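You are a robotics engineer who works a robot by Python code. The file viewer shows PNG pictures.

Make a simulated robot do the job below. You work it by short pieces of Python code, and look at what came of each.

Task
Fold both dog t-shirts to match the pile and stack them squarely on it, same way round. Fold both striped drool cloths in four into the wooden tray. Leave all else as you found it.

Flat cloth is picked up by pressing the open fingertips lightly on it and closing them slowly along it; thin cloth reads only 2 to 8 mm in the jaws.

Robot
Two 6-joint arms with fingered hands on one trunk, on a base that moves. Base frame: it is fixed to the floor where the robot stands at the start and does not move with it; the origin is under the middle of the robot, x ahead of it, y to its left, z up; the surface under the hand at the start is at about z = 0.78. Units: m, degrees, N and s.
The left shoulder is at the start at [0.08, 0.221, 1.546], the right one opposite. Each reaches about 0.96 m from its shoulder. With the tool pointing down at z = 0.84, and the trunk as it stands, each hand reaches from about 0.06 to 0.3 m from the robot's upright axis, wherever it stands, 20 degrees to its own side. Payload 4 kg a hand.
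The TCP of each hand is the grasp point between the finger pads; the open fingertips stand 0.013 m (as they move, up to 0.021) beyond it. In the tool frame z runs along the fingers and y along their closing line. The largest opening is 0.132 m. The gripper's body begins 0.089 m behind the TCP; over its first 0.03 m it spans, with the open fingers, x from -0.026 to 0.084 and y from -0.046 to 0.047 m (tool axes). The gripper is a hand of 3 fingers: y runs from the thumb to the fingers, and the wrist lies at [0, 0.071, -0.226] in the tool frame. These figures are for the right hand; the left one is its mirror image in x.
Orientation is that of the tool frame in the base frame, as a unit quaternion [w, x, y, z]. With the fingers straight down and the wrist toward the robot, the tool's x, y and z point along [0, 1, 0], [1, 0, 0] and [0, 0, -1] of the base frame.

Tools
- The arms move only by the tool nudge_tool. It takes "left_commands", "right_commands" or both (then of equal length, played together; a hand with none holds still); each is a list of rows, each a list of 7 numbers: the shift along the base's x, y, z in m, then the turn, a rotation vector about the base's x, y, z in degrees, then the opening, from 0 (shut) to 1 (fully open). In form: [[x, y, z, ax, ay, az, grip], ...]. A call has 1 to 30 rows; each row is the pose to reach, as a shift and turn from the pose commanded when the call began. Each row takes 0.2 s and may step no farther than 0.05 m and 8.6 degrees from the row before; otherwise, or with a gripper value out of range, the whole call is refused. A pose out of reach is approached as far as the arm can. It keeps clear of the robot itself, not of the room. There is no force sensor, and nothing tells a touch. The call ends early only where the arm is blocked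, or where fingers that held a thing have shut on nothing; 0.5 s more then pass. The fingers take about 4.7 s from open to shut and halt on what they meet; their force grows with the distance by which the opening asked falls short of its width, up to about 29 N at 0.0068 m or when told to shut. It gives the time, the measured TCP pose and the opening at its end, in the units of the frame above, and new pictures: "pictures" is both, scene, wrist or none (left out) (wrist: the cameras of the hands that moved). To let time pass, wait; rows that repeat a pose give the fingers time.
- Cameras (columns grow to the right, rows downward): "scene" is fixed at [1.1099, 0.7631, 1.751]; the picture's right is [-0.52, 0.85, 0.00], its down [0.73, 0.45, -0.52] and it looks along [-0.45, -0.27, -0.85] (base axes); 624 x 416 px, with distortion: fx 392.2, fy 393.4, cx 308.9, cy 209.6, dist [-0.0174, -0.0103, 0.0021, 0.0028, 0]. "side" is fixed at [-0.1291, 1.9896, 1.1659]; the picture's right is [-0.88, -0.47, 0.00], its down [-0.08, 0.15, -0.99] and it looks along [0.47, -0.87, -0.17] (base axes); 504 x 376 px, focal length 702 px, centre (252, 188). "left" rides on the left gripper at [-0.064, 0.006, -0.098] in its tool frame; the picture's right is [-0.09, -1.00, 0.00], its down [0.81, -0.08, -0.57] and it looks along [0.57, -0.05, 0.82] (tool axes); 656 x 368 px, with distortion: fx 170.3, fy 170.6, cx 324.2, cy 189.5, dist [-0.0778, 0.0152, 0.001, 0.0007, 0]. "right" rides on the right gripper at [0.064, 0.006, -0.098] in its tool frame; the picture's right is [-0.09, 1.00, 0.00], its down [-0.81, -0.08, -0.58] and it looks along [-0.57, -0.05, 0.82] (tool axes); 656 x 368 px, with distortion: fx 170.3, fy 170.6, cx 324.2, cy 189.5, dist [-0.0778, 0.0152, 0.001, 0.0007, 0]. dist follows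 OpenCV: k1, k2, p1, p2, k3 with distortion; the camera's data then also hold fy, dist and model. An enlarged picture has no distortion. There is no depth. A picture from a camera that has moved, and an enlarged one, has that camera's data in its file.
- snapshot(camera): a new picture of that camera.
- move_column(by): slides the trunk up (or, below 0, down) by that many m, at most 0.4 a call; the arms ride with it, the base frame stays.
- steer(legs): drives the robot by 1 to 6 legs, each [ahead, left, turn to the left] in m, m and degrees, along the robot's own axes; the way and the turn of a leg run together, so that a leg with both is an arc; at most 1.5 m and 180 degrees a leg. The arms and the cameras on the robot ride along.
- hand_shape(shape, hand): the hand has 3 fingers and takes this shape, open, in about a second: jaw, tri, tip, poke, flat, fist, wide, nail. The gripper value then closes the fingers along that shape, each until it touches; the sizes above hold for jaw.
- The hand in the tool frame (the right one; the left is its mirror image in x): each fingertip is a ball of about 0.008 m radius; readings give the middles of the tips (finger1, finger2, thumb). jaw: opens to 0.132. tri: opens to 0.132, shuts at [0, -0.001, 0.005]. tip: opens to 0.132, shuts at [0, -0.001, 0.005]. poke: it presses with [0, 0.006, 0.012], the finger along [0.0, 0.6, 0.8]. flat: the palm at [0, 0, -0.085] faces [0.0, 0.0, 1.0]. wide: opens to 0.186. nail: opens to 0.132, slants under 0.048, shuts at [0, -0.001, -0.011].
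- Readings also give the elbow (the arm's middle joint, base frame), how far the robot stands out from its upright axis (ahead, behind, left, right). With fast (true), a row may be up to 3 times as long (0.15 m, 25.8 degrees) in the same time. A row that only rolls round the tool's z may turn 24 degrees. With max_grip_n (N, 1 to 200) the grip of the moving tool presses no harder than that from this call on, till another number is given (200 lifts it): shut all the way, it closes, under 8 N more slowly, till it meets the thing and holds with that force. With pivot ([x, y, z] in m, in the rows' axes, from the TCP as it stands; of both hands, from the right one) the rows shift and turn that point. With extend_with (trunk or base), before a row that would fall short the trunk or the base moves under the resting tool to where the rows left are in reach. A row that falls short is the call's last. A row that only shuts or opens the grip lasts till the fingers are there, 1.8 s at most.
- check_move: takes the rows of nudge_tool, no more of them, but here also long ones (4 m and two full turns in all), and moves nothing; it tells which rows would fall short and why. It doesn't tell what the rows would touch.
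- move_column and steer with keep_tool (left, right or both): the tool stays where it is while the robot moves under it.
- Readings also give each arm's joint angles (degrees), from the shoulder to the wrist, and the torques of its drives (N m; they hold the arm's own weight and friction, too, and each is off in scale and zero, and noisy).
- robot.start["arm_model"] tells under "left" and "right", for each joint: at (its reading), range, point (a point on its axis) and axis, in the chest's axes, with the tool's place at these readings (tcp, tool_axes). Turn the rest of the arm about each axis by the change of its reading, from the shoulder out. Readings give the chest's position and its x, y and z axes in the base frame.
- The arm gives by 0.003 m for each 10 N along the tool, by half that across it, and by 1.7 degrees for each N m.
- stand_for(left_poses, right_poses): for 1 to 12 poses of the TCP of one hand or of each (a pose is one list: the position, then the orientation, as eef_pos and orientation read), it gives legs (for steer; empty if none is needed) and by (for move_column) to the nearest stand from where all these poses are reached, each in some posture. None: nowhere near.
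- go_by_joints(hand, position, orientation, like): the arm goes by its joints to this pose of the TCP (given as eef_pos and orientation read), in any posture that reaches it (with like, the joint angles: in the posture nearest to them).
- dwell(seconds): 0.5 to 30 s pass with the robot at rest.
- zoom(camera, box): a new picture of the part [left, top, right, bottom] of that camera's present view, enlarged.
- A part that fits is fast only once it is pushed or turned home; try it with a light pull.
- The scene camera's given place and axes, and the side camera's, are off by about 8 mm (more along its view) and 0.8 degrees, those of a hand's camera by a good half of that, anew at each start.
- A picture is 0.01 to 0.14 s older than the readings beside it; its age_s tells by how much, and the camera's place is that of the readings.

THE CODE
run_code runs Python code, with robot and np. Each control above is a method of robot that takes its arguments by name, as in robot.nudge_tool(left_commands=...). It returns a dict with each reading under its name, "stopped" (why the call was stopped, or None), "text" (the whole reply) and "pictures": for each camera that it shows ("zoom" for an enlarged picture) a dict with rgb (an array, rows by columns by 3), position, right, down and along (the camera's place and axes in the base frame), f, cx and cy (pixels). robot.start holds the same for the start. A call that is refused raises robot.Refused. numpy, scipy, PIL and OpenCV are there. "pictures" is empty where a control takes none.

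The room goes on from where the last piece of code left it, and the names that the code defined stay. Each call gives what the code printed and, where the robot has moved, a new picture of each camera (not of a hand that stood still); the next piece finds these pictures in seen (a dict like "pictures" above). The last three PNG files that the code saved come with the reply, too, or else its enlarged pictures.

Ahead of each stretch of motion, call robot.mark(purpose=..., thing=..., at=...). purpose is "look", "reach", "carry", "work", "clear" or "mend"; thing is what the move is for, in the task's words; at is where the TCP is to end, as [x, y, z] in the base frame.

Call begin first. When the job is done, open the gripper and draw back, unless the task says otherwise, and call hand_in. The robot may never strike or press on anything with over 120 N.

Request:
begin()

```text
The code runs in /workdir/runs/start0.
time_s: 0.0
left_eef_pos: [0.5797, 0.3575, 0.9056]
left_orientation: [-0.001, 0.707, 0.707, -0.001]
left_opening: 0.1318
left_shape: jaw
left_fingertips: [[-0.0126, 0.0736, 0.0047], [0.012, 0.0736, 0.005], [0.0006, -0.0754, 0.0043]]
left_joint angles: [13.5, 41.5, 0.0, 27.6, -9.0, -108.1, -13.2]
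left_joint torques: [2.1, 19.97, -0.3, 5.79, -0.17, -0.57, 0.21]
left_elbow: [0.349, 0.285, 1.291]
right_eef_pos: [0.5564, -0.1113, 0.9033]
right_orientation: [0.001, 0.707, 0.708, 0.001]
right_opening: 0.1318
right_shape: jaw
right_fingertips: [[0.012, 0.0741, 0.0047], [-0.012, 0.0739, 0.0045], [0.0001, -0.0742, 0.004]]
right_joint angles: [-11.3, 31.9, 0.0, 44.6, 7.9, -115.5, 12.1]
right_joint torques: [0.01, 22.29, -0.03, 7.02, 0.11, -0.59, -0.12]
right_elbow: [0.306, -0.176, 1.248]
trunk travel left (down, up): [-0.799, 0.041]
robot x, y, heading: [-0.0001, 0.0021, 0.2]
stands out: [0.71, 0.29, 0.4, 0.3]
chest position: [0.0052, 0.0011, 1.5464]
chest axes: [[1.0, 0.0, -0.0034], [0.0, 1.0, -0.0007], [0.0034, 0.0007, 1.0]]
at 0 s; pictures: scene, right, left, side
```

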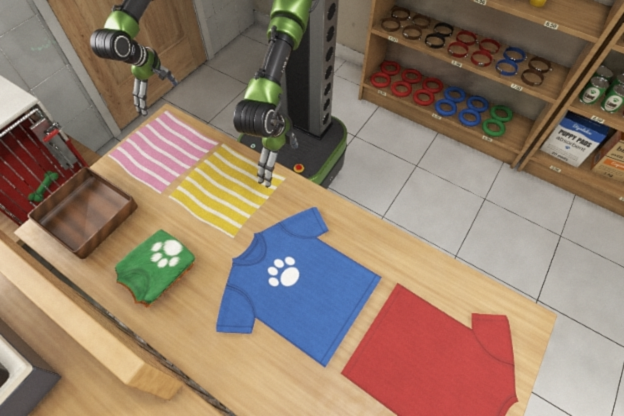

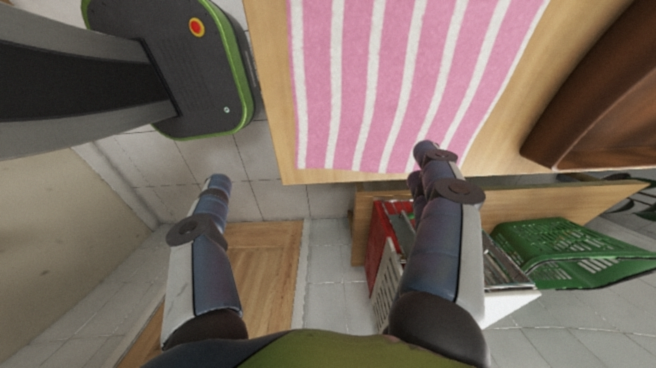

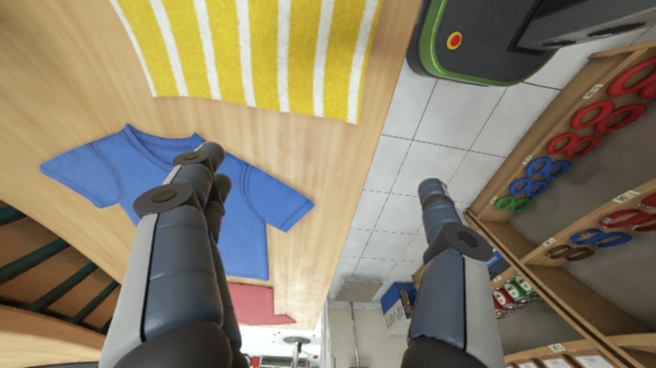

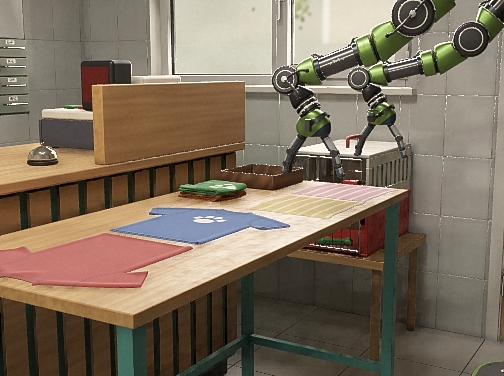

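```python
from PIL import Image
import cv2, json
print(robot.start.keys())
print({k:(v if k!='rgb' else v.shape) for k,v in robot.start['pictures']['scene'].items()})
print({k:(v if k!='rgb' else v.shape) for k,v in robot.start['pictures']['left'].items()})
print(robot.start['arm_model'])
def save(p,name):
    Image.fromarray(p['rgb']).save(name)
z=robot.zoom(camera='scene',box=[100,215,210,315]); Zp=z['pictures']['zoom']; save(Zp,'pile.png')
print({k:(v if k!='rgb' else v.shape) for k,v in Zp.items()})
z=robot.zoom(camera='side',box=[160,160,280,220]); save(z['pictures']['zoom'],'pile_side.png')
z=robot.zoom(camera='scene',box=[200,190,560,416]); save(z['pictures']['zoom'],'shirts.png')
```

```text
dict_keys(['stopped', 'text', 'time_s', 'left_eef_pos', 'left_orientation', 'left_opening', 'left_shape', 'left_fingertips', 'left_joint angles', 'left_joint torques', 'left_elbow', 'right_eef_pos', 'right_orientation', 'right_opening', 'right_shape', 'right_fingertips', 'right_joint angles', 'right_joint torques', 'right_elbow', 'trunk travel left (down, up)', 'robot x, y, heading', 'stands out', 'chest position', 'chest axes', 'pictures', 'arm_model'])
{'position': array([1.1099, 0.7631, 1.751 ]), 'right': array([-0.5237,  0.8519,  0.    ]), 'down': array([ 0.7263,  0.4465, -0.5226]), 'along': array([-0.4452, -0.2737, -0.8526]), 'f': 392.2, 'cx': 308.9, 'cy': 209.6, 'fy': 393.4, 'dist': array([-0.0174, -0.0103,  0.0021,  0.0028,  0.    ]), 'model': 'radial', 'age_s': 0.11, 'rgb': (416, 624, 3)}
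{'position': array([0.5867, 0.2927, 1.0022]), 'right': array([-9.956e-01, -9.310e-02,  5.000e-04]), 'down': array([-0.0759,  0.8145,  0.5751]), 'along': array([-0.0539,  0.5725, -0.8181]), 'f': 170.3, 'cx': 324.2, 'cy': 189.5, 'fy': 170.6, 'dist': array([-0.0778,  0.0152,  0.001 ,  0.0007,  0.    ]), 'model': 'radial', 'age_s': 0.038, 'rgb': (368, 656, 3)}
{'left': {'at': [13.49, 41.51, 0.0, 27.64, -9.05, -108.07, -13.2], 'range': [[-107.0, 107.0], [-66.0, 124.0], [0.0, 0.0], [2.0, 147.0], [-164.0, 164.0], [-115.0, 115.0], [-172.0, 172.0]], 'point': [[0.0744, 0.2197, 0.1042], [0.0748, 0.2198, 0.0005], [0.1475, 0.2372, -0.0834], [0.3449, 0.2845, -0.2542], [0.4315, 0.3053, -0.3283], [0.6431, 0.356, -0.4103], [0.5984, 0.3561, -0.4641]], 'axis': [[-0.0034, -0.0007, 1.0], [0.2332, -0.9724, 0.0001], [0.0, 0.0, 0.0], [0.2332, -0.9724, 0.0001], [-0.91, -0.2182, 0.3527], [0.1764, -0.9733, -0.147], [0.6391, -0.0004, 0.7691]], 'slides': [False, False, False, False, False, False, False], 'tcp': [0.5735, 0.3562, -0.6362], 'tool_axes': [[-0.0008, 1.0, 0.0011], [1.0, 0.0008, 0.0048], [0.0048, 0.0011, -1.0]]}, 'right': {'at': [-11.35, 31.88, 0.0, 44.59, 7.95, -115.45, 12.11], 'range': [[-107.0, 107.0], [-66.0, 124.0], [0.0, 0.0], [2.0, 147.0], [-164.0, 164.0], [-115.0, 115.0], [-172.0, 172.0]], 'point': [[0.0744, -0.222, 0.1039], [0.0748, -0.2219, 0.0002], [0.1333, -0.2101, -0.0951], [0.3015, -0.1764, -0.2973], [0.3974, -0.1572, -0.3595], [0.6192, -0.1126, -0.4131], [0.5747, -0.1127, -0.4671]], 'axis': [[0.0034, 0.0007, -1.0], [0.1967, -0.9805, 0.0], [0.0, 0.0, 0.0], [0.1967, -0.9805, 0.0], [0.954, 0.1914, -0.2306], [0.1636, -0.9773, -0.1345], [-0.6367, -0.0004, -0.7711]], 'slides': [False, False, False, False, False, False, False], 'tcp': [0.5503, -0.1125, -0.6393], 'tool_axes': [[-0.0019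, 1.0, 0.001], [1.0, 0.0019, 0.0079], [0.0079, 0.001, -1.0]]}}
{'position': array([1.1099, 0.7631, 1.751 ]), 'right': array([-0.5237,  0.8519,  0.    ]), 'down': array([ 0.7263,  0.4465, -0.5226]), 'along': array([-0.4452, -0.2737, -0.8526]), 'f': 1613.2, 'cx': 950.5, 'cy': -21.4, 'age_s': 0.11, 'rgb': (414, 624, 3)}
at 0 s; pictures: pile.png, pile_side.png, shirts.png
```

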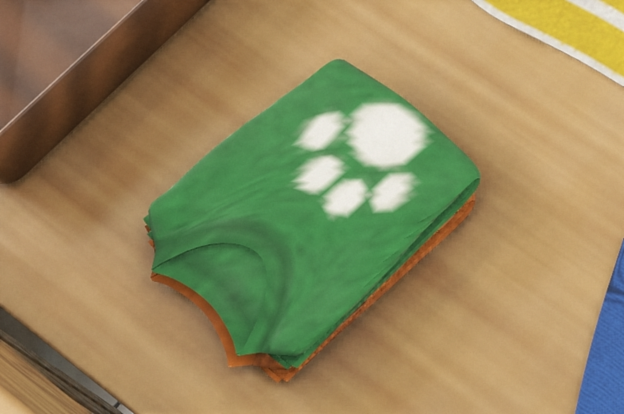

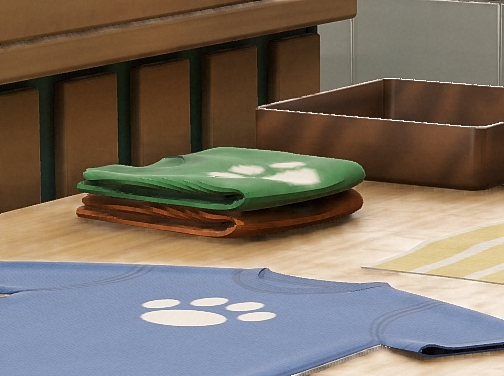

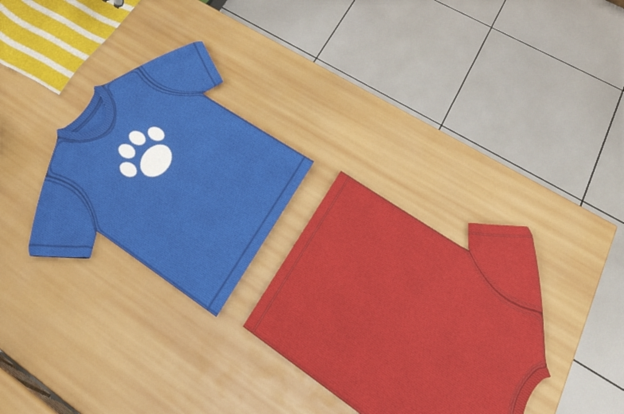

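```python
def proj(p,P):
    P=np.asarray(P,float); d=P-p['position']
    x=d@p['right']; y=d@p['down']; z=d@p['along']
    z=np.where(z<1e-3,1e-3,z)
    x=x/z;y=y/z
    if 'dist' in p and p['dist'] is not None:
        k1,k2,p1,p2,k3=p['dist']; r2=x*x+y*y
        bad=r2>7
        f=1+k1*r2+k2*r2*r2+k3*r2**3
        x,y=x*f+2*p1*x*y+p2*(r2+2*x*x), y*f+p1*(r2+2*y*y)+2*p2*x*y
        x=np.where(bad,1e3,x)
    return np.stack([p['f']*x+p['cx'],p.get('fy',p['f'])*y+p['cy']],-1)
def ray(p,u,v):
    x=(u-p['cx'])/p['f'];y=(v-p['cy'])/p.get('fy',p['f'])
    if 'dist' in p and p['dist'] is not None:
        K=np.array([[p['f'],0,p['cx']],[0,p.get('fy',p['f']),p['cy']],[0,0,1]])
        x,y=cv2.undistortPointsIter(np.array([[[u,v]]],float),K,np.array(p['dist']),None,None,(3,100,1e-9))[0,0]
    d=p['right']*x+p['down']*y+p['along']
    return d/np.linalg.norm(d)
def hit(p,u,v,z=0.78):
    d=ray(p,u,v); return p['position']+d*(z-p['position'][2])/d[2]
def tri(obs):
    A=np.zeros((3,3));b=np.zeros(3)
    for p,u,v in obs:
        d=ray(p,u,v);M=np.eye(3)-np.outer(d,d);A+=M;b+=M@p['position']
    X=np.linalg.solve(A,b)
    return X,[np.linalg.norm(np.cross(X-p['position'],ray(p,u,v))) for p,u,v in obs]
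def top(pics,x0,x1,y0,y1,z=0.78,res=0.001,name=None,grid=0.05):
    # picture: up = +x, left = +y
    if isinstance(pics,dict): pics=[pics]
    xs=np.arange(x1,x0,-res);ys=np.arange(y1,y0,-res)
    X,Y=np.meshgrid(xs,ys,indexing='ij');P=np.stack([X,Y,np.full_like(X,z)],-1)
    out=np.zeros(X.shape+(3,),np.uint8)
    for p in pics:
        uv=proj(p,P).astype(np.float32)
        im=cv2.remap(p['rgb'],uv[...,0],uv[...,1],cv2.INTER_CUBIC)
        h,w=p['rgb'].shape[:2]
        m=(uv[...,0]>=0)&(uv[...,0]<=w-1)&(uv[...,1]>=0)&(uv[...,1]<=h-1)
        out[m]=im[m]
    raw=out.copy()
    if grid:
        ov=out.copy()
        for x in np.arange(np.ceil(x0/grid)*grid,x1,grid):
            r=int(round((x1-x)/res));cv2.line(ov,(0,r),(out.shape[1],r),(0,0,0),1)
        for y in np.arange(np.ceil(y0/grid)*grid,y1,grid):
            c=int(round((y1-y)/res));cv2.line(ov,(c,0),(c,out.shape[0]),(0,0,0),1)
        out=cv2.addWeighted(ov,0.3,out,0.7,0)
        for x in np.arange(np.ceil(x0/grid)*grid,x1,grid):
            r=int(round((x1-x)/res));cv2.putText(out,'%.2f'%x,(2,r-2),0,0.4,(0,255,255),1)
        for y in np.arange(np.ceil(y0/grid)*grid,y1,grid):
            c=int(round((y1-y)/res));cv2.putText(out,'%.2f'%y,(c+1,12),0,0.35,(0,255,255),1)
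    if name: Image.fromarray(out).save(name)
    return raw
def hires(cam='scene',boxes=None):
    return [robot.zoom(camera=cam,box=b)['pictures']['zoom'] for b in boxes]
S0=robot.start['pictures']
tiles=[[x,y,x+168,y+112] for x in (0,152,304,456) for y in (80,180,280,304)]
T0=hires('scene',tiles)
top([S0['scene']]+T0,0.4,1.3,-0.3,1.6,res=0.0015,name='top.png',grid=0.1)
```

```text
at 0 s; pictures: top.png
```

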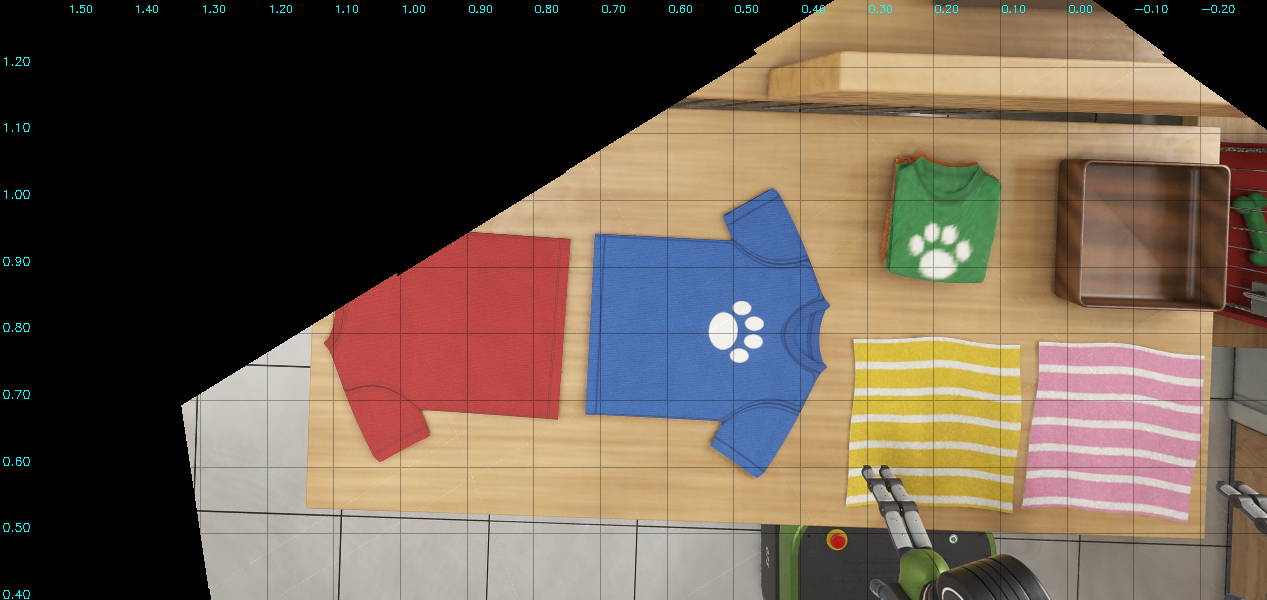

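```python
def zm(cam,box,name=None,scale=1):
    p=robot.zoom(camera=cam,box=box)['pictures']['zoom']
    if name:
        im=p['rgb']
        if scale!=1: im=cv2.resize(im,None,fx=scale,fy=scale,interpolation=cv2.INTER_CUBIC)
        Image.fromarray(im).save(name)
    return p
a=zm('side',[172,168,256,210],'a.png',2)
b=zm('side',[0,190,200,320],'b.png',2)
c=zm('scene',[105,222,209,310],'c.png',2)
```

```text
at 0 s; pictures: a.png, b.png, c.png
```

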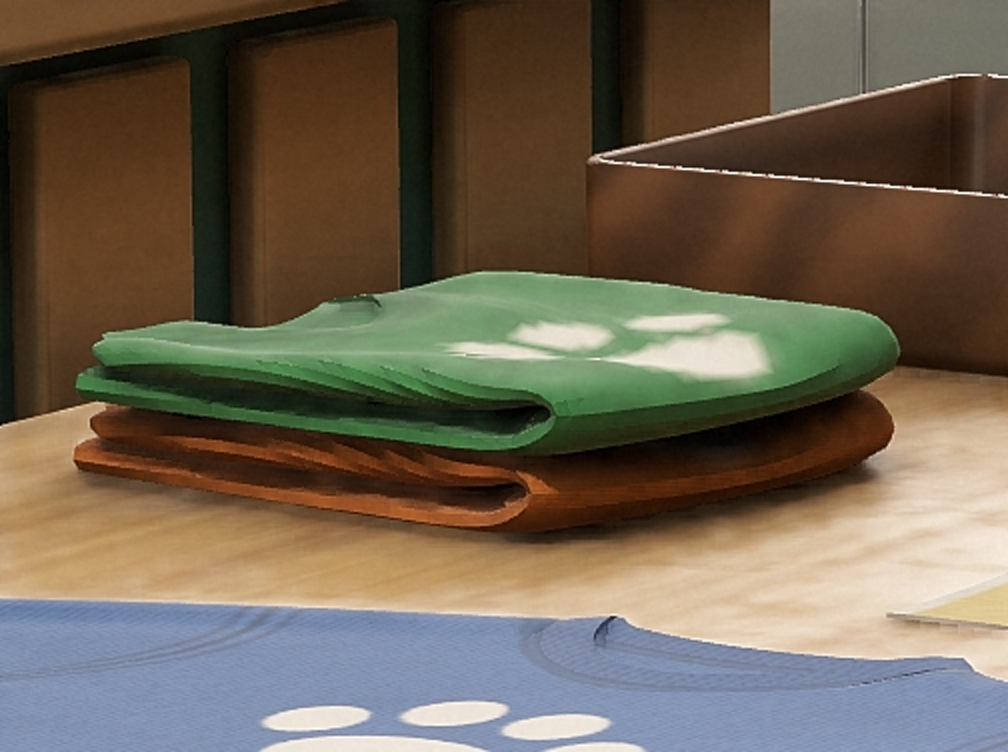

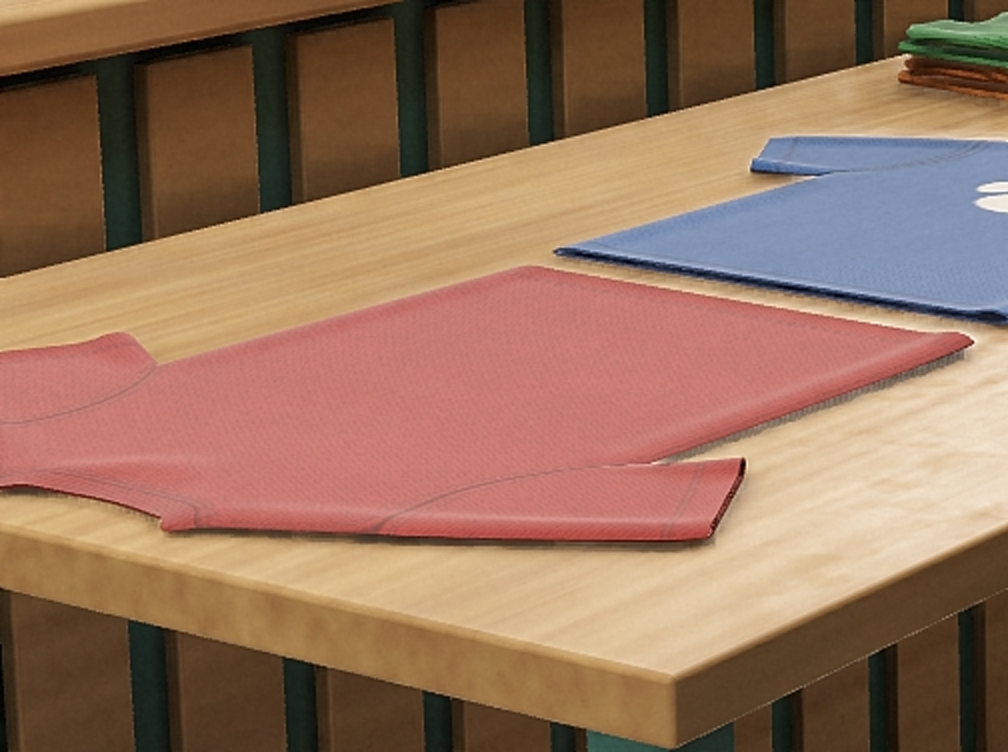

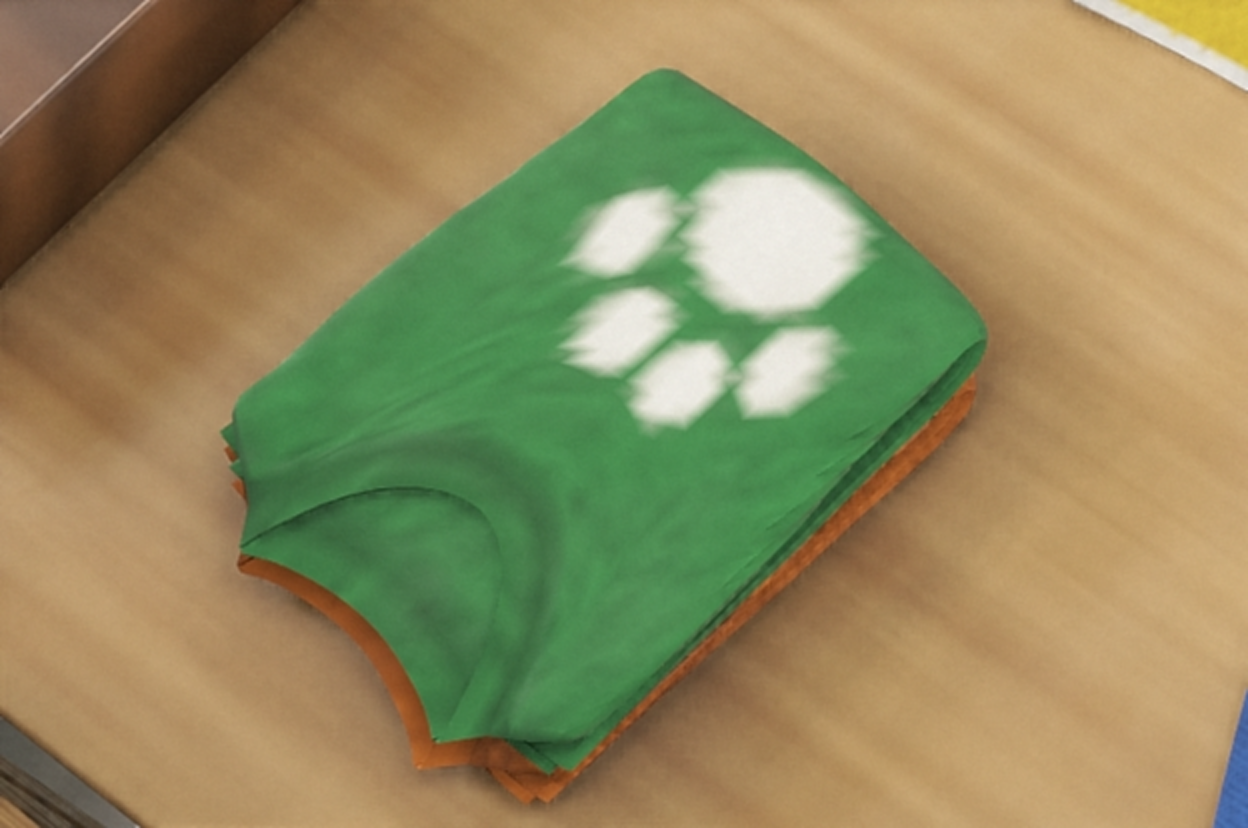

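```python
TL0=hires('left',[[x,y,x+220,y+124] for x in (0,200,400) for y in (0,110,220)])
TR0=hires('right',[[x,y,x+220,y+124] for x in (200,400) for y in (0,110,220)])
TS0=hires('side',[[x,y,x+126,y+94] for x in (0,100,200,300) for y in (150,240)])
top(TL0+TR0,0.45,1.15,-0.3,1.2,res=0.00125,name='a.png',grid=0.1)
top(TS0,0.45,1.15,-0.3,1.2,res=0.00125,name='b.png',grid=0.1)
top(T0,0.45,1.15,-0.3,1.2,res=0.00125,name='c.png',grid=0.1)
```

```text
at 0 s; pictures: a.png, b.png, c.png
```

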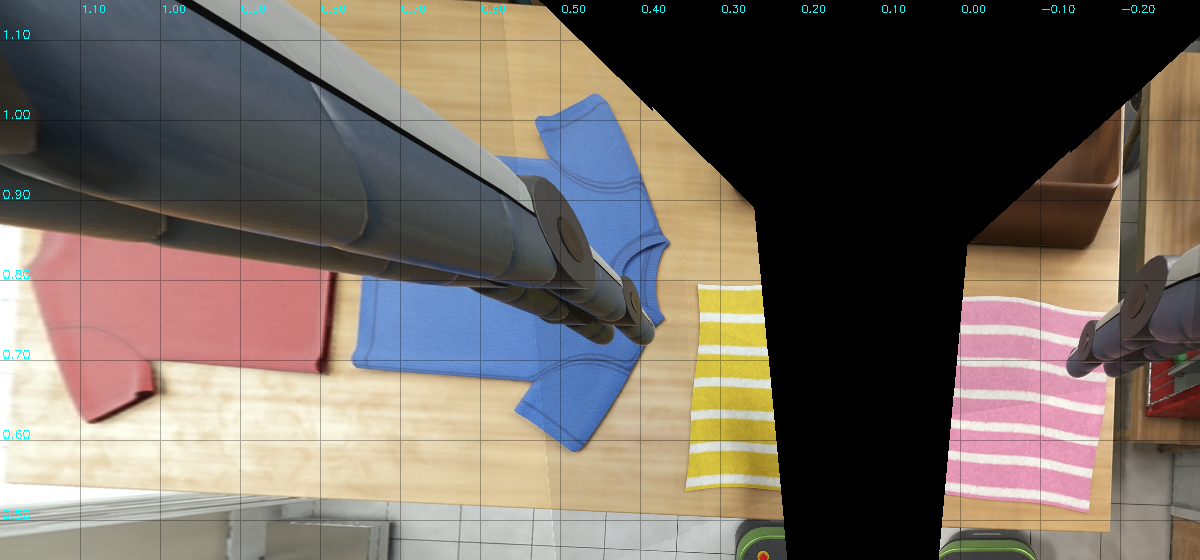

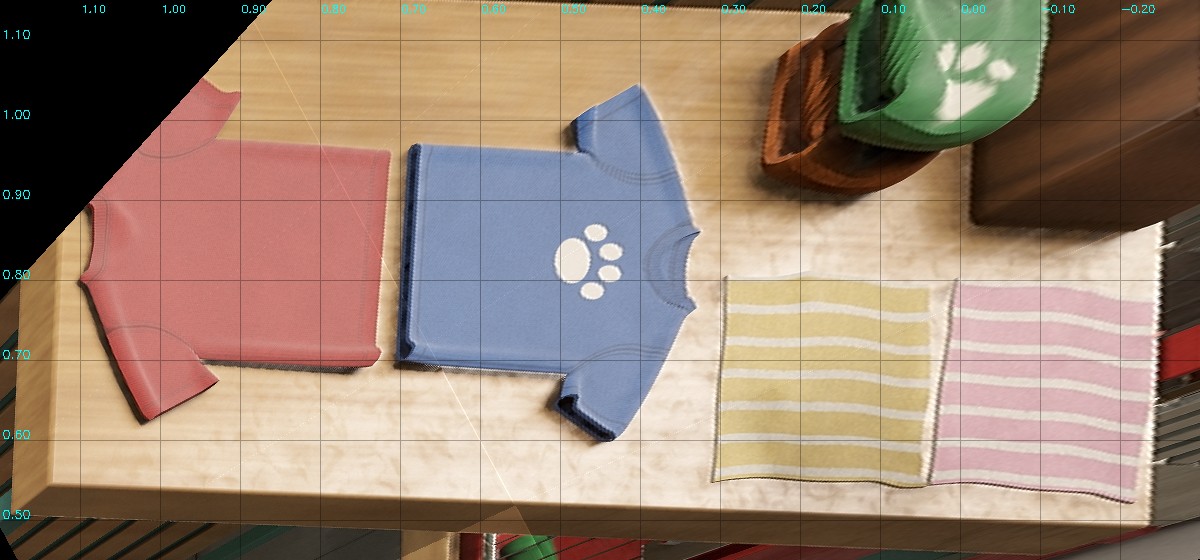

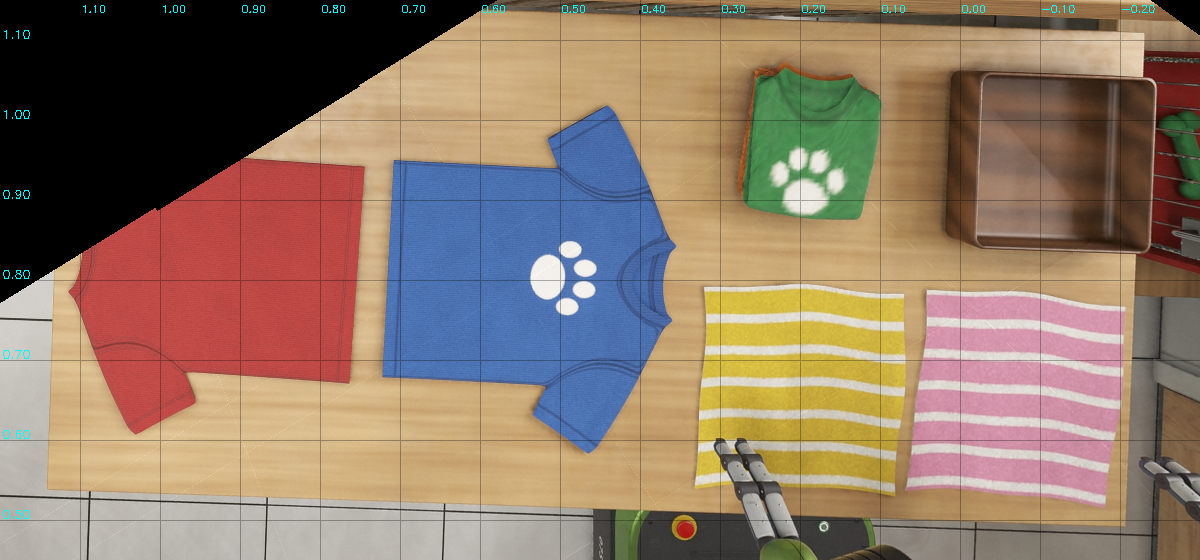

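```python
from scipy.spatial.transform import Rotation as Rot
def Rq(q): return Rot.from_quat([q[1],q[2],q[3],q[0]]).as_matrix()
def qR(R):
    q=Rot.from_matrix(R).as_quat(); return [q[3],q[0],q[1],q[2]]
def tips(r,h):
    return np.array(r[h+'_eef_pos'])+np.array(r[h+'_fingertips'])@Rq(r[h+'_orientation']).T
st=robot.start
ims=[];TZ={}
for cam in ('scene','side'):
    row=[]
    for h in ('left','right'):
        T=tips(st,h); uv=proj(S0[cam],T); c=uv.mean(0)
        w=52 if cam=='scene' else 45
        hh=w*2/3 if cam=='scene' else w*0.746
        p=zm(cam,[int(c[0]-w),int(c[1]-hh),int(c[0]+w),int(c[1]+hh)]); TZ[cam,h]=p
        im=p['rgb'].copy()
        for u in proj(p,T): cv2.circle(im,(int(round(u[0])),int(round(u[1]))),2,(255,0,0),-1)
        print(cam,h,proj(p,T).round(1).tolist(),im.shape)
        o=np.zeros((416,624,3),np.uint8);o[:im.shape[0],:im.shape[1]]=im;row.append(o)
    ims.append(np.hstack(row))
Image.fromarray(np.vstack(ims)).save('a.png')
```

```text
scene left [[235.4, 270.7], [280.6, 294.6], [437.0, 64.7]] (414, 624, 3)
scene right [[268.1, 277.5], [233.8, 259.4], [444.6, 100.0]] (414, 624, 3)
side left [[168.9, 181.4], [145.9, 188.8], [457.3, 206.2]] (376, 504, 3)
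side right [[159.0, 188.1], [174.0, 183.3], [423.3, 200.8]] (376, 504, 3)
at 0 s; pictures: a.png
```

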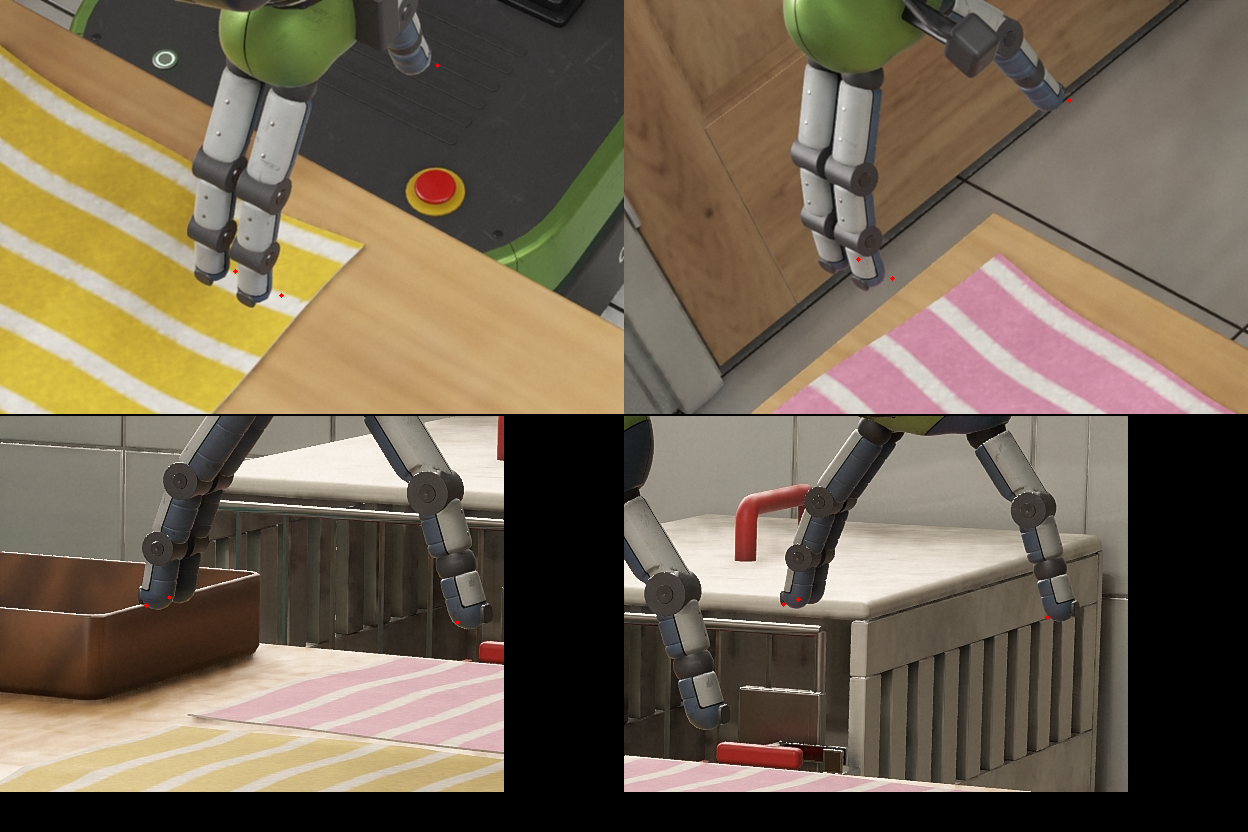

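```python
from scipy.optimize import least_squares
def tv(c,r): return np.array([1.15-r*0.00125,1.2-c*0.00125,0.78])
def dirc(cam,P): # direction in camera axes
    p=S0[cam];d=P-p['position'];d=d/np.linalg.norm(d);return np.array([d@p['right'],d@p['down'],d@p['along']])
feat={ # name:(dz, {cam:(c,r)})
'yfl':(0.002,{'left':(698,285),'side':(724,277),'scene':(704,287)}),
'ynl':(0.002,{'left':(686,490),'side':(713,481),'scene':(695,487)}),
'pnr':(0.002,{'right':(1088,513),'side':(1133,502),'scene':(1105,505)}),
'tnr':(0.0,{'right':(1110,531),'side':(1150,520),'scene':(1125,526)}),
'tnl':(0.0,{'side':(52,484),'scene':(47,488)}),
'pfl':(0.002,{'side':(957,279),'scene':(927,291)}),
'bcf':(None,{'left':(670,243),'side':(701,232),'scene':(676,246)}),
'bs1':(None,{'left':(578,451),'scene':(590,452)}),
'bs2':(None,{'left':(515,410),'scene':(533,412)}),
'bs3':(None,{'left':(596,94),'scene':(607,105),'side':(640,85)}),
'paw':(0.005,{'scene':(547,277),'side':(573,260)}),
'rcn':(None,{'scene':(68,292),'side':(78,281)}),
}
tipobs=[]
for (cam,h),uv in {('scene','left'):[(211,267),(255,290),(413,60)],('scene','right'):[(242,273),(209,256),(423,96)],
   ('side','left'):[(180,171),(157,177),(469,196)],('side','right'):[(172,178),(188,173),(436,191)]}.items():
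    for T,u in zip(tips(st,h),uv):
        p=TZ[cam,h];d=ray(p,*u);tipobs.append((cam,T,np.array([d@p['right'],d@p['down'],d@p['along']])))
cams=['scene','side','left','right']
def campose(x,cam):
    i=cams.index(cam);p=S0[cam];R=np.stack([p['right'],p['down'],p['along']],1)
    return p['position']+R@x[6*i:6*i+3], R@Rot.from_rotvec(x[6*i+3:6*i+6]).as_matrix()
names=list(feat)
def res(x):
    r=[];zt=x[24]
    for i,c in enumerate(cams):
        s=1 if i<2 else 0.55
        r+=list(x[6*i:6*i+3]/(s*np.array([0.005,0.005,0.009])))+list(x[6*i+3:6*i+6]/(s*np.radians(0.5)))
    r.append((zt-0.78)/0.01)
    for k,n in enumerate(names):
        P=x[25+3*k:28+3*k];dz,ob=feat[n]
        r.append((P[2]-zt-dz)/0.0007 if dz is not None else (P[2]-zt-0.004)/0.002)
        for c,cr in ob.items():
            o,R=campose(x,c);d=R.T@(P-o);L=np.linalg.norm(d);r+=list((d/L-dirc(c,tv(*cr)))*L/0.0015)
    for c,T,dd in tipobs:
        o,R=campose(x,c);d=R.T@(T-o);L=np.linalg.norm(d);r+=list((d/L-dd)*L/0.0015)
    return np.array(r)
x0=np.r_[np.zeros(24),0.78,np.concatenate([tv(*feat[n][1]['scene']) for n in names])]
sol=least_squares(res,x0);x=sol.x
print('cost',sol.cost,'zt',x[24],np.sqrt(np.diag(np.linalg.inv(sol.jac.T@sol.jac)))[24])
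for i,c in enumerate(cams): print(c,(x[6*i:6*i+3]*1000).round(1),np.degrees(x[6*i+3:6*i+6]).round(2))
for k,n in enumerate(names): print(n,x[25+3*k:28+3*k].round(4))
CAL={c:x[6*i:6*i+6].copy() for i,c in enumerate(cams)}
def cal(p,cam):
    q=dict(p);R=np.stack([p['right'],p['down'],p['along']],1);c=CAL[cam]
    q['position']=p['position']+R@c[:3];R2=R@Rot.from_rotvec(c[3:]).as_matrix()
    q['right'],q['down'],q['along']=R2.T;return q
ZT=x[24]
top([cal(p,'side') for p in TS0]+[cal(p,'scene') for p in T0],0.5,1.15,0.3,1.2,z=ZT+0.004,res=0.0008,name='a.png',grid=0.05)
top([cal(p,'scene') for p in T0],0.48,1.15,-0.25,0.4,z=ZT+0.002,res=0.0008,name='b.png',grid=0.05)
```

```text
cost 12.513308036874292 zt 0.7816796164575068 0.0009504210098963653
scene [5.2 1.1 1.2] [-0.04  0.29  0.05]
side [ 0.   0.2 -0. ] [-0.14 -0.17 -0.03]
left [-0.6  1.6  4.6] [ 0.02  0.05 -0.14]
right [3.4 1.9 3.2] [-0.08  0.15  0.01]
yfl [0.7887 0.3319 0.7835]
ynl [0.5395 0.3446 0.7836]
pnr [ 0.5144 -0.163   0.7835]
tnr [ 0.4913 -0.1889  0.782 ]
tnl [0.5379 1.1503 0.7818]
pfl [0.783  0.0564 0.7838]
bcf [0.8398 0.3664 0.7842]
bs1 [0.5854 0.4747 0.7859]
bs2 [0.6348 0.5464 0.7874]
bs3 [1.0137 0.4525 0.7864]
paw [0.8023 0.5281 0.7866]
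rcn [0.7836 1.1227 0.7846]
at 0 s; pictures: a.png, b.png
```

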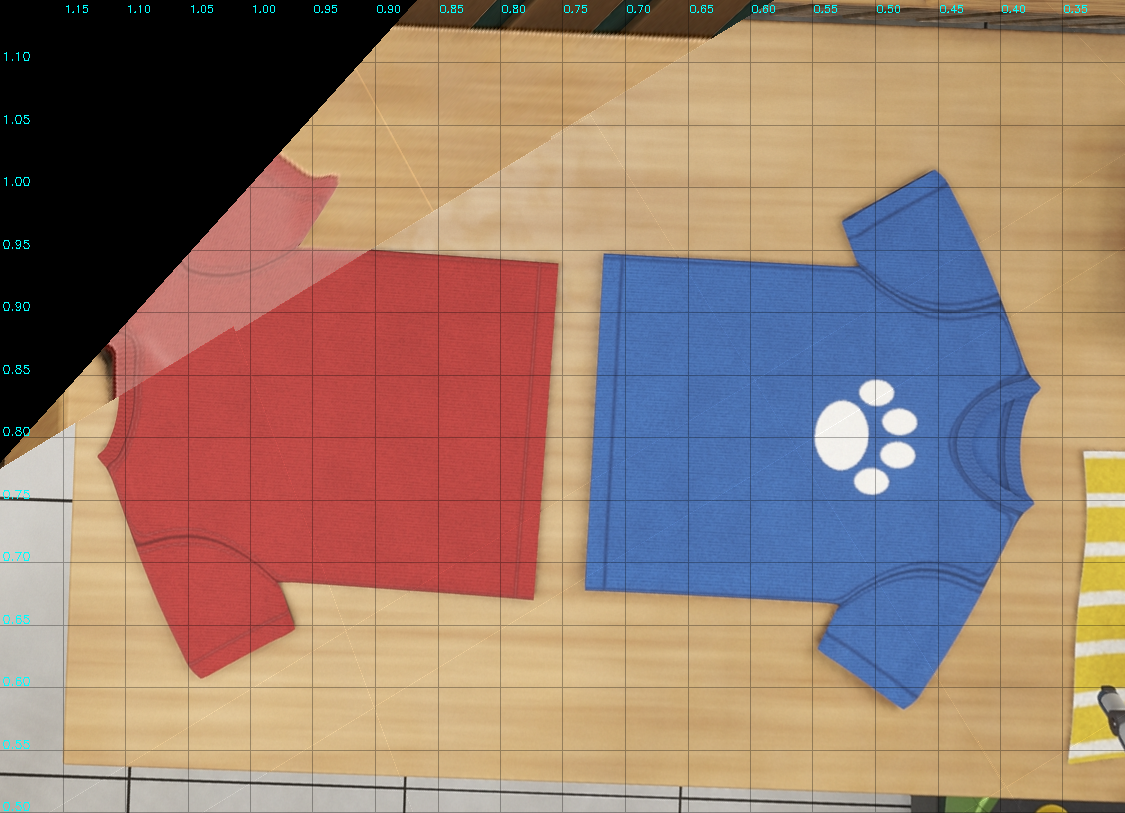

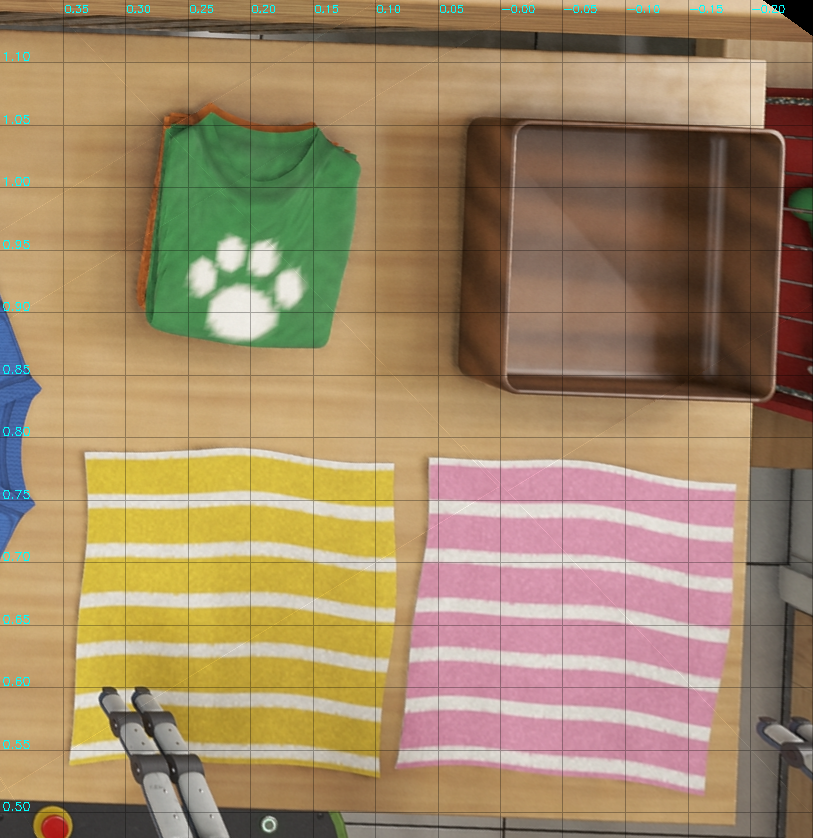

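```python
A=cal(a,'side');C=cal(c,'scene') if isinstance(c,dict) else cal(zm('scene',[105,222,209,310]),'scene')
print(C['rgb'].shape)
for n,ua,uc in [('collar',(105,333),(437,742)),('pad',(690,352),(775,240)),('toe',(680,322),(622,232)),('toe2',(560,335),(622,330)),('corner',(78,385),(572,770)),('collar2',(375,296),(243,548)),('ocorner',(76,460),(548,800))]:
    X,e=tri([(A,ua[0]/2,ua[1]/2),(C,uc[0]/2,uc[1]/2)]);print(n,X.round(4),np.round(e,4))
top([cal(p,'scene') for p in T0],0.85,1.1,0.08,0.35,z=0.813,res=0.0004,name='a.png',grid=0.05)
top([cal(p,'scene') for p in T0],0.8,1.1,-0.22,0.08,z=0.835,res=0.0005,name='b.png',grid=0.05)
tz=zm('side',[215,150,311,210],'c.png',2)
# arm model
AM=st['arm_model'];JI=[0,1,3,4,5,6]
def fk(h,q):
    m=AM[h];R=np.eye(3);t=np.zeros(3);pts=[]
    for j,qq in zip(JI,q):
        ax=np.array(m['axis'][j]);ax=ax/np.linalg.norm(ax);p=np.array(m['point'][j])
        pts.append(R@p+t)
        Rj=Rot.from_rotvec(ax*np.radians(qq-m['at'][j])).as_matrix()
        t=t+R@(p-Rj@p);R=R@Rj
    return R@np.array(m['tcp'])+t, R@np.array(m['tool_axes']).T, pts
def ik(h,P,R,q0):
    lo=np.array([AM[h]['range'][j][0] for j in JI]);hi=np.array([AM[h]['range'][j][1] for j in JI])
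    def f(q):
        p,r,_=fk(h,q);return np.r_[(p-P),0.2*Rot.from_matrix(r@R.T).as_rotvec()]
    s=least_squares(f,np.clip(q0,lo+1e-3,hi-1e-3),bounds=(lo,hi),xtol=1e-6,ftol=1e-8)
    return s.x,np.linalg.norm(s.fun)
for h in AM:
    p,R,pts=fk(h,[0,0,0,0,0,0]);print(h,p.round(3),R.round(2),np.round(pts,3))
```

```text
(414, 624, 3)
collar [1.0618 0.2491 0.8145] [0.0001 0.0001]
pad [0.9053 0.2271 0.8182] [0.0015 0.0015]
toe [0.9275 0.191  0.8195] [0.0002 0.0002]
toe2 [0.95   0.2111 0.8176] [0.0007 0.0007]
corner [1.0486 0.2806 0.8071] [0.0002 0.0002]
collar2 [1.045  0.1588 0.8099] [0.0058 0.0058]
ocorner [1.0568 0.2699 0.7857] [0.0003 0.0003]
left [ 0.169  0.22  -0.934] [[-0.    0.76  0.65]
 [ 1.   -0.    0.  ]
 [ 0.    0.65 -0.76]] [[ 0.074  0.22   0.104]
 [ 0.075  0.22   0.001]
 [ 0.114  0.22  -0.374]
 [ 0.076  0.22  -0.484]
 [ 0.077  0.22  -0.716]
 [ 0.077  0.22  -0.786]]
right [ 0.169 -0.221 -0.935] [[-0.    0.76  0.65]
 [ 1.   -0.    0.  ]
 [ 0.    0.65 -0.76]] [[ 0.074 -0.222  0.104]
 [ 0.075 -0.222  0.   ]
 [ 0.114 -0.222 -0.375]
 [ 0.076 -0.222 -0.484]
 [ 0.077 -0.221 -0.717]
 [ 0.077 -0.221 -0.787]]
at 0 s; pictures: a.png, b.png, c.png
```

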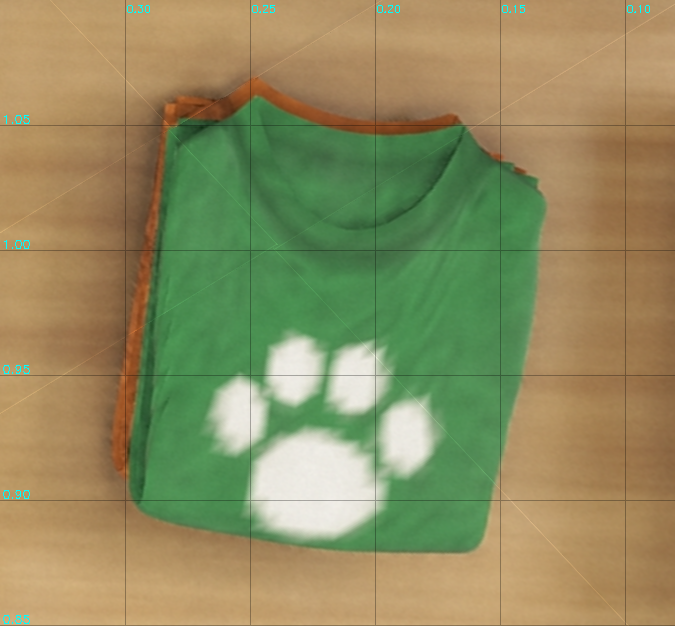

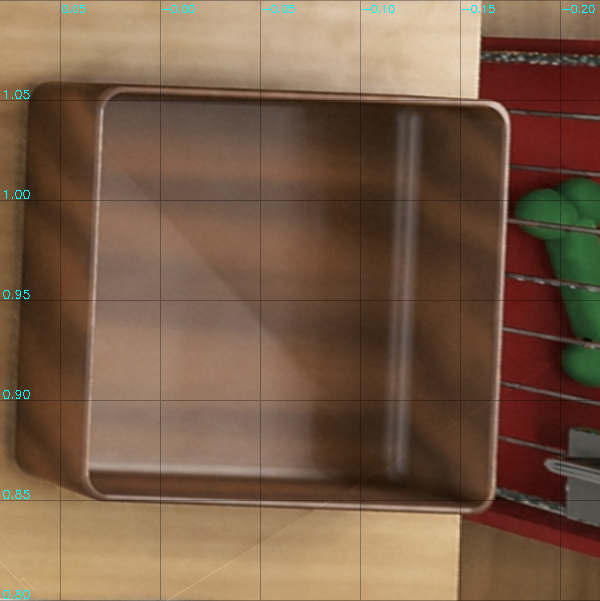

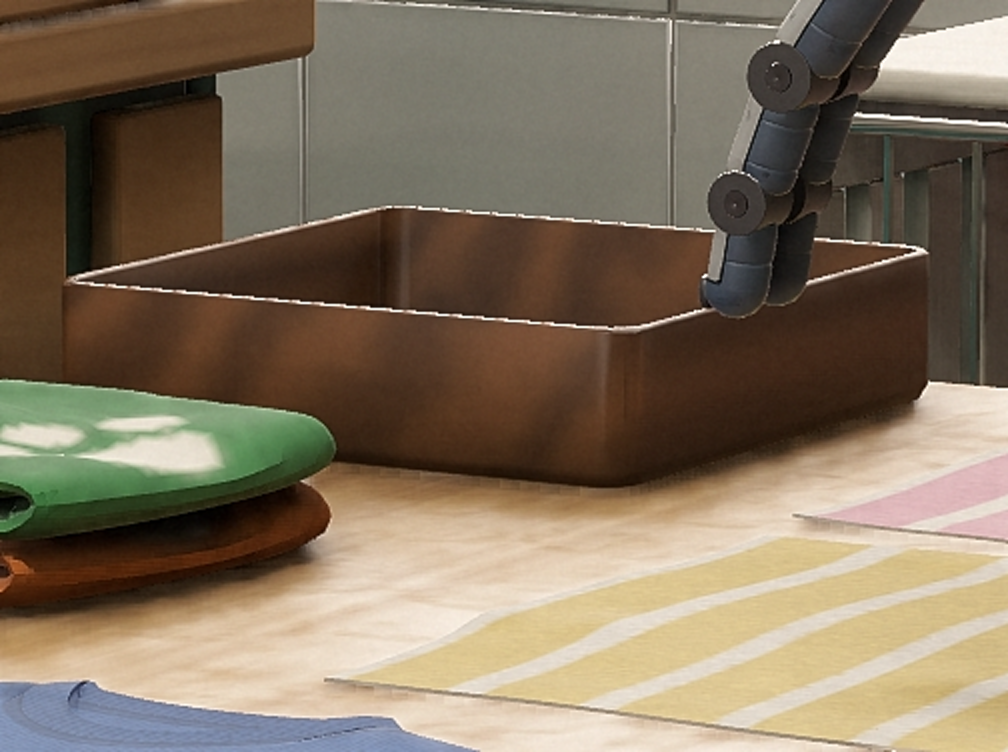

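```python
u1=zm('side',[220,200,454,376],'a.png',2)
u2=zm('scene',[190,0,430,200],'b.png',2)
sd=cal(S0['side'],'side')
for y in (-0.14,):
    for uv in [(390,368),(390,205),(247,338)]:
        d=ray(sd,*uv);print(uv,(sd['position']+d*(y-sd['position'][1])/d[1]).round(3))
top([cal(S0['right'],'right'),cal(S0['left'],'left')],-0.4,0.6,-0.5,0.5,z=0.25,res=0.0015,name='c.png',grid=0.1)
```

```text
(390, 368) [ 0.51  -0.14   0.192]
(390, 205) [ 0.529 -0.14   0.737]
(247, 338) [ 1.048 -0.14   0.193]
at 0 s; pictures: a.png, b.png, c.png
```

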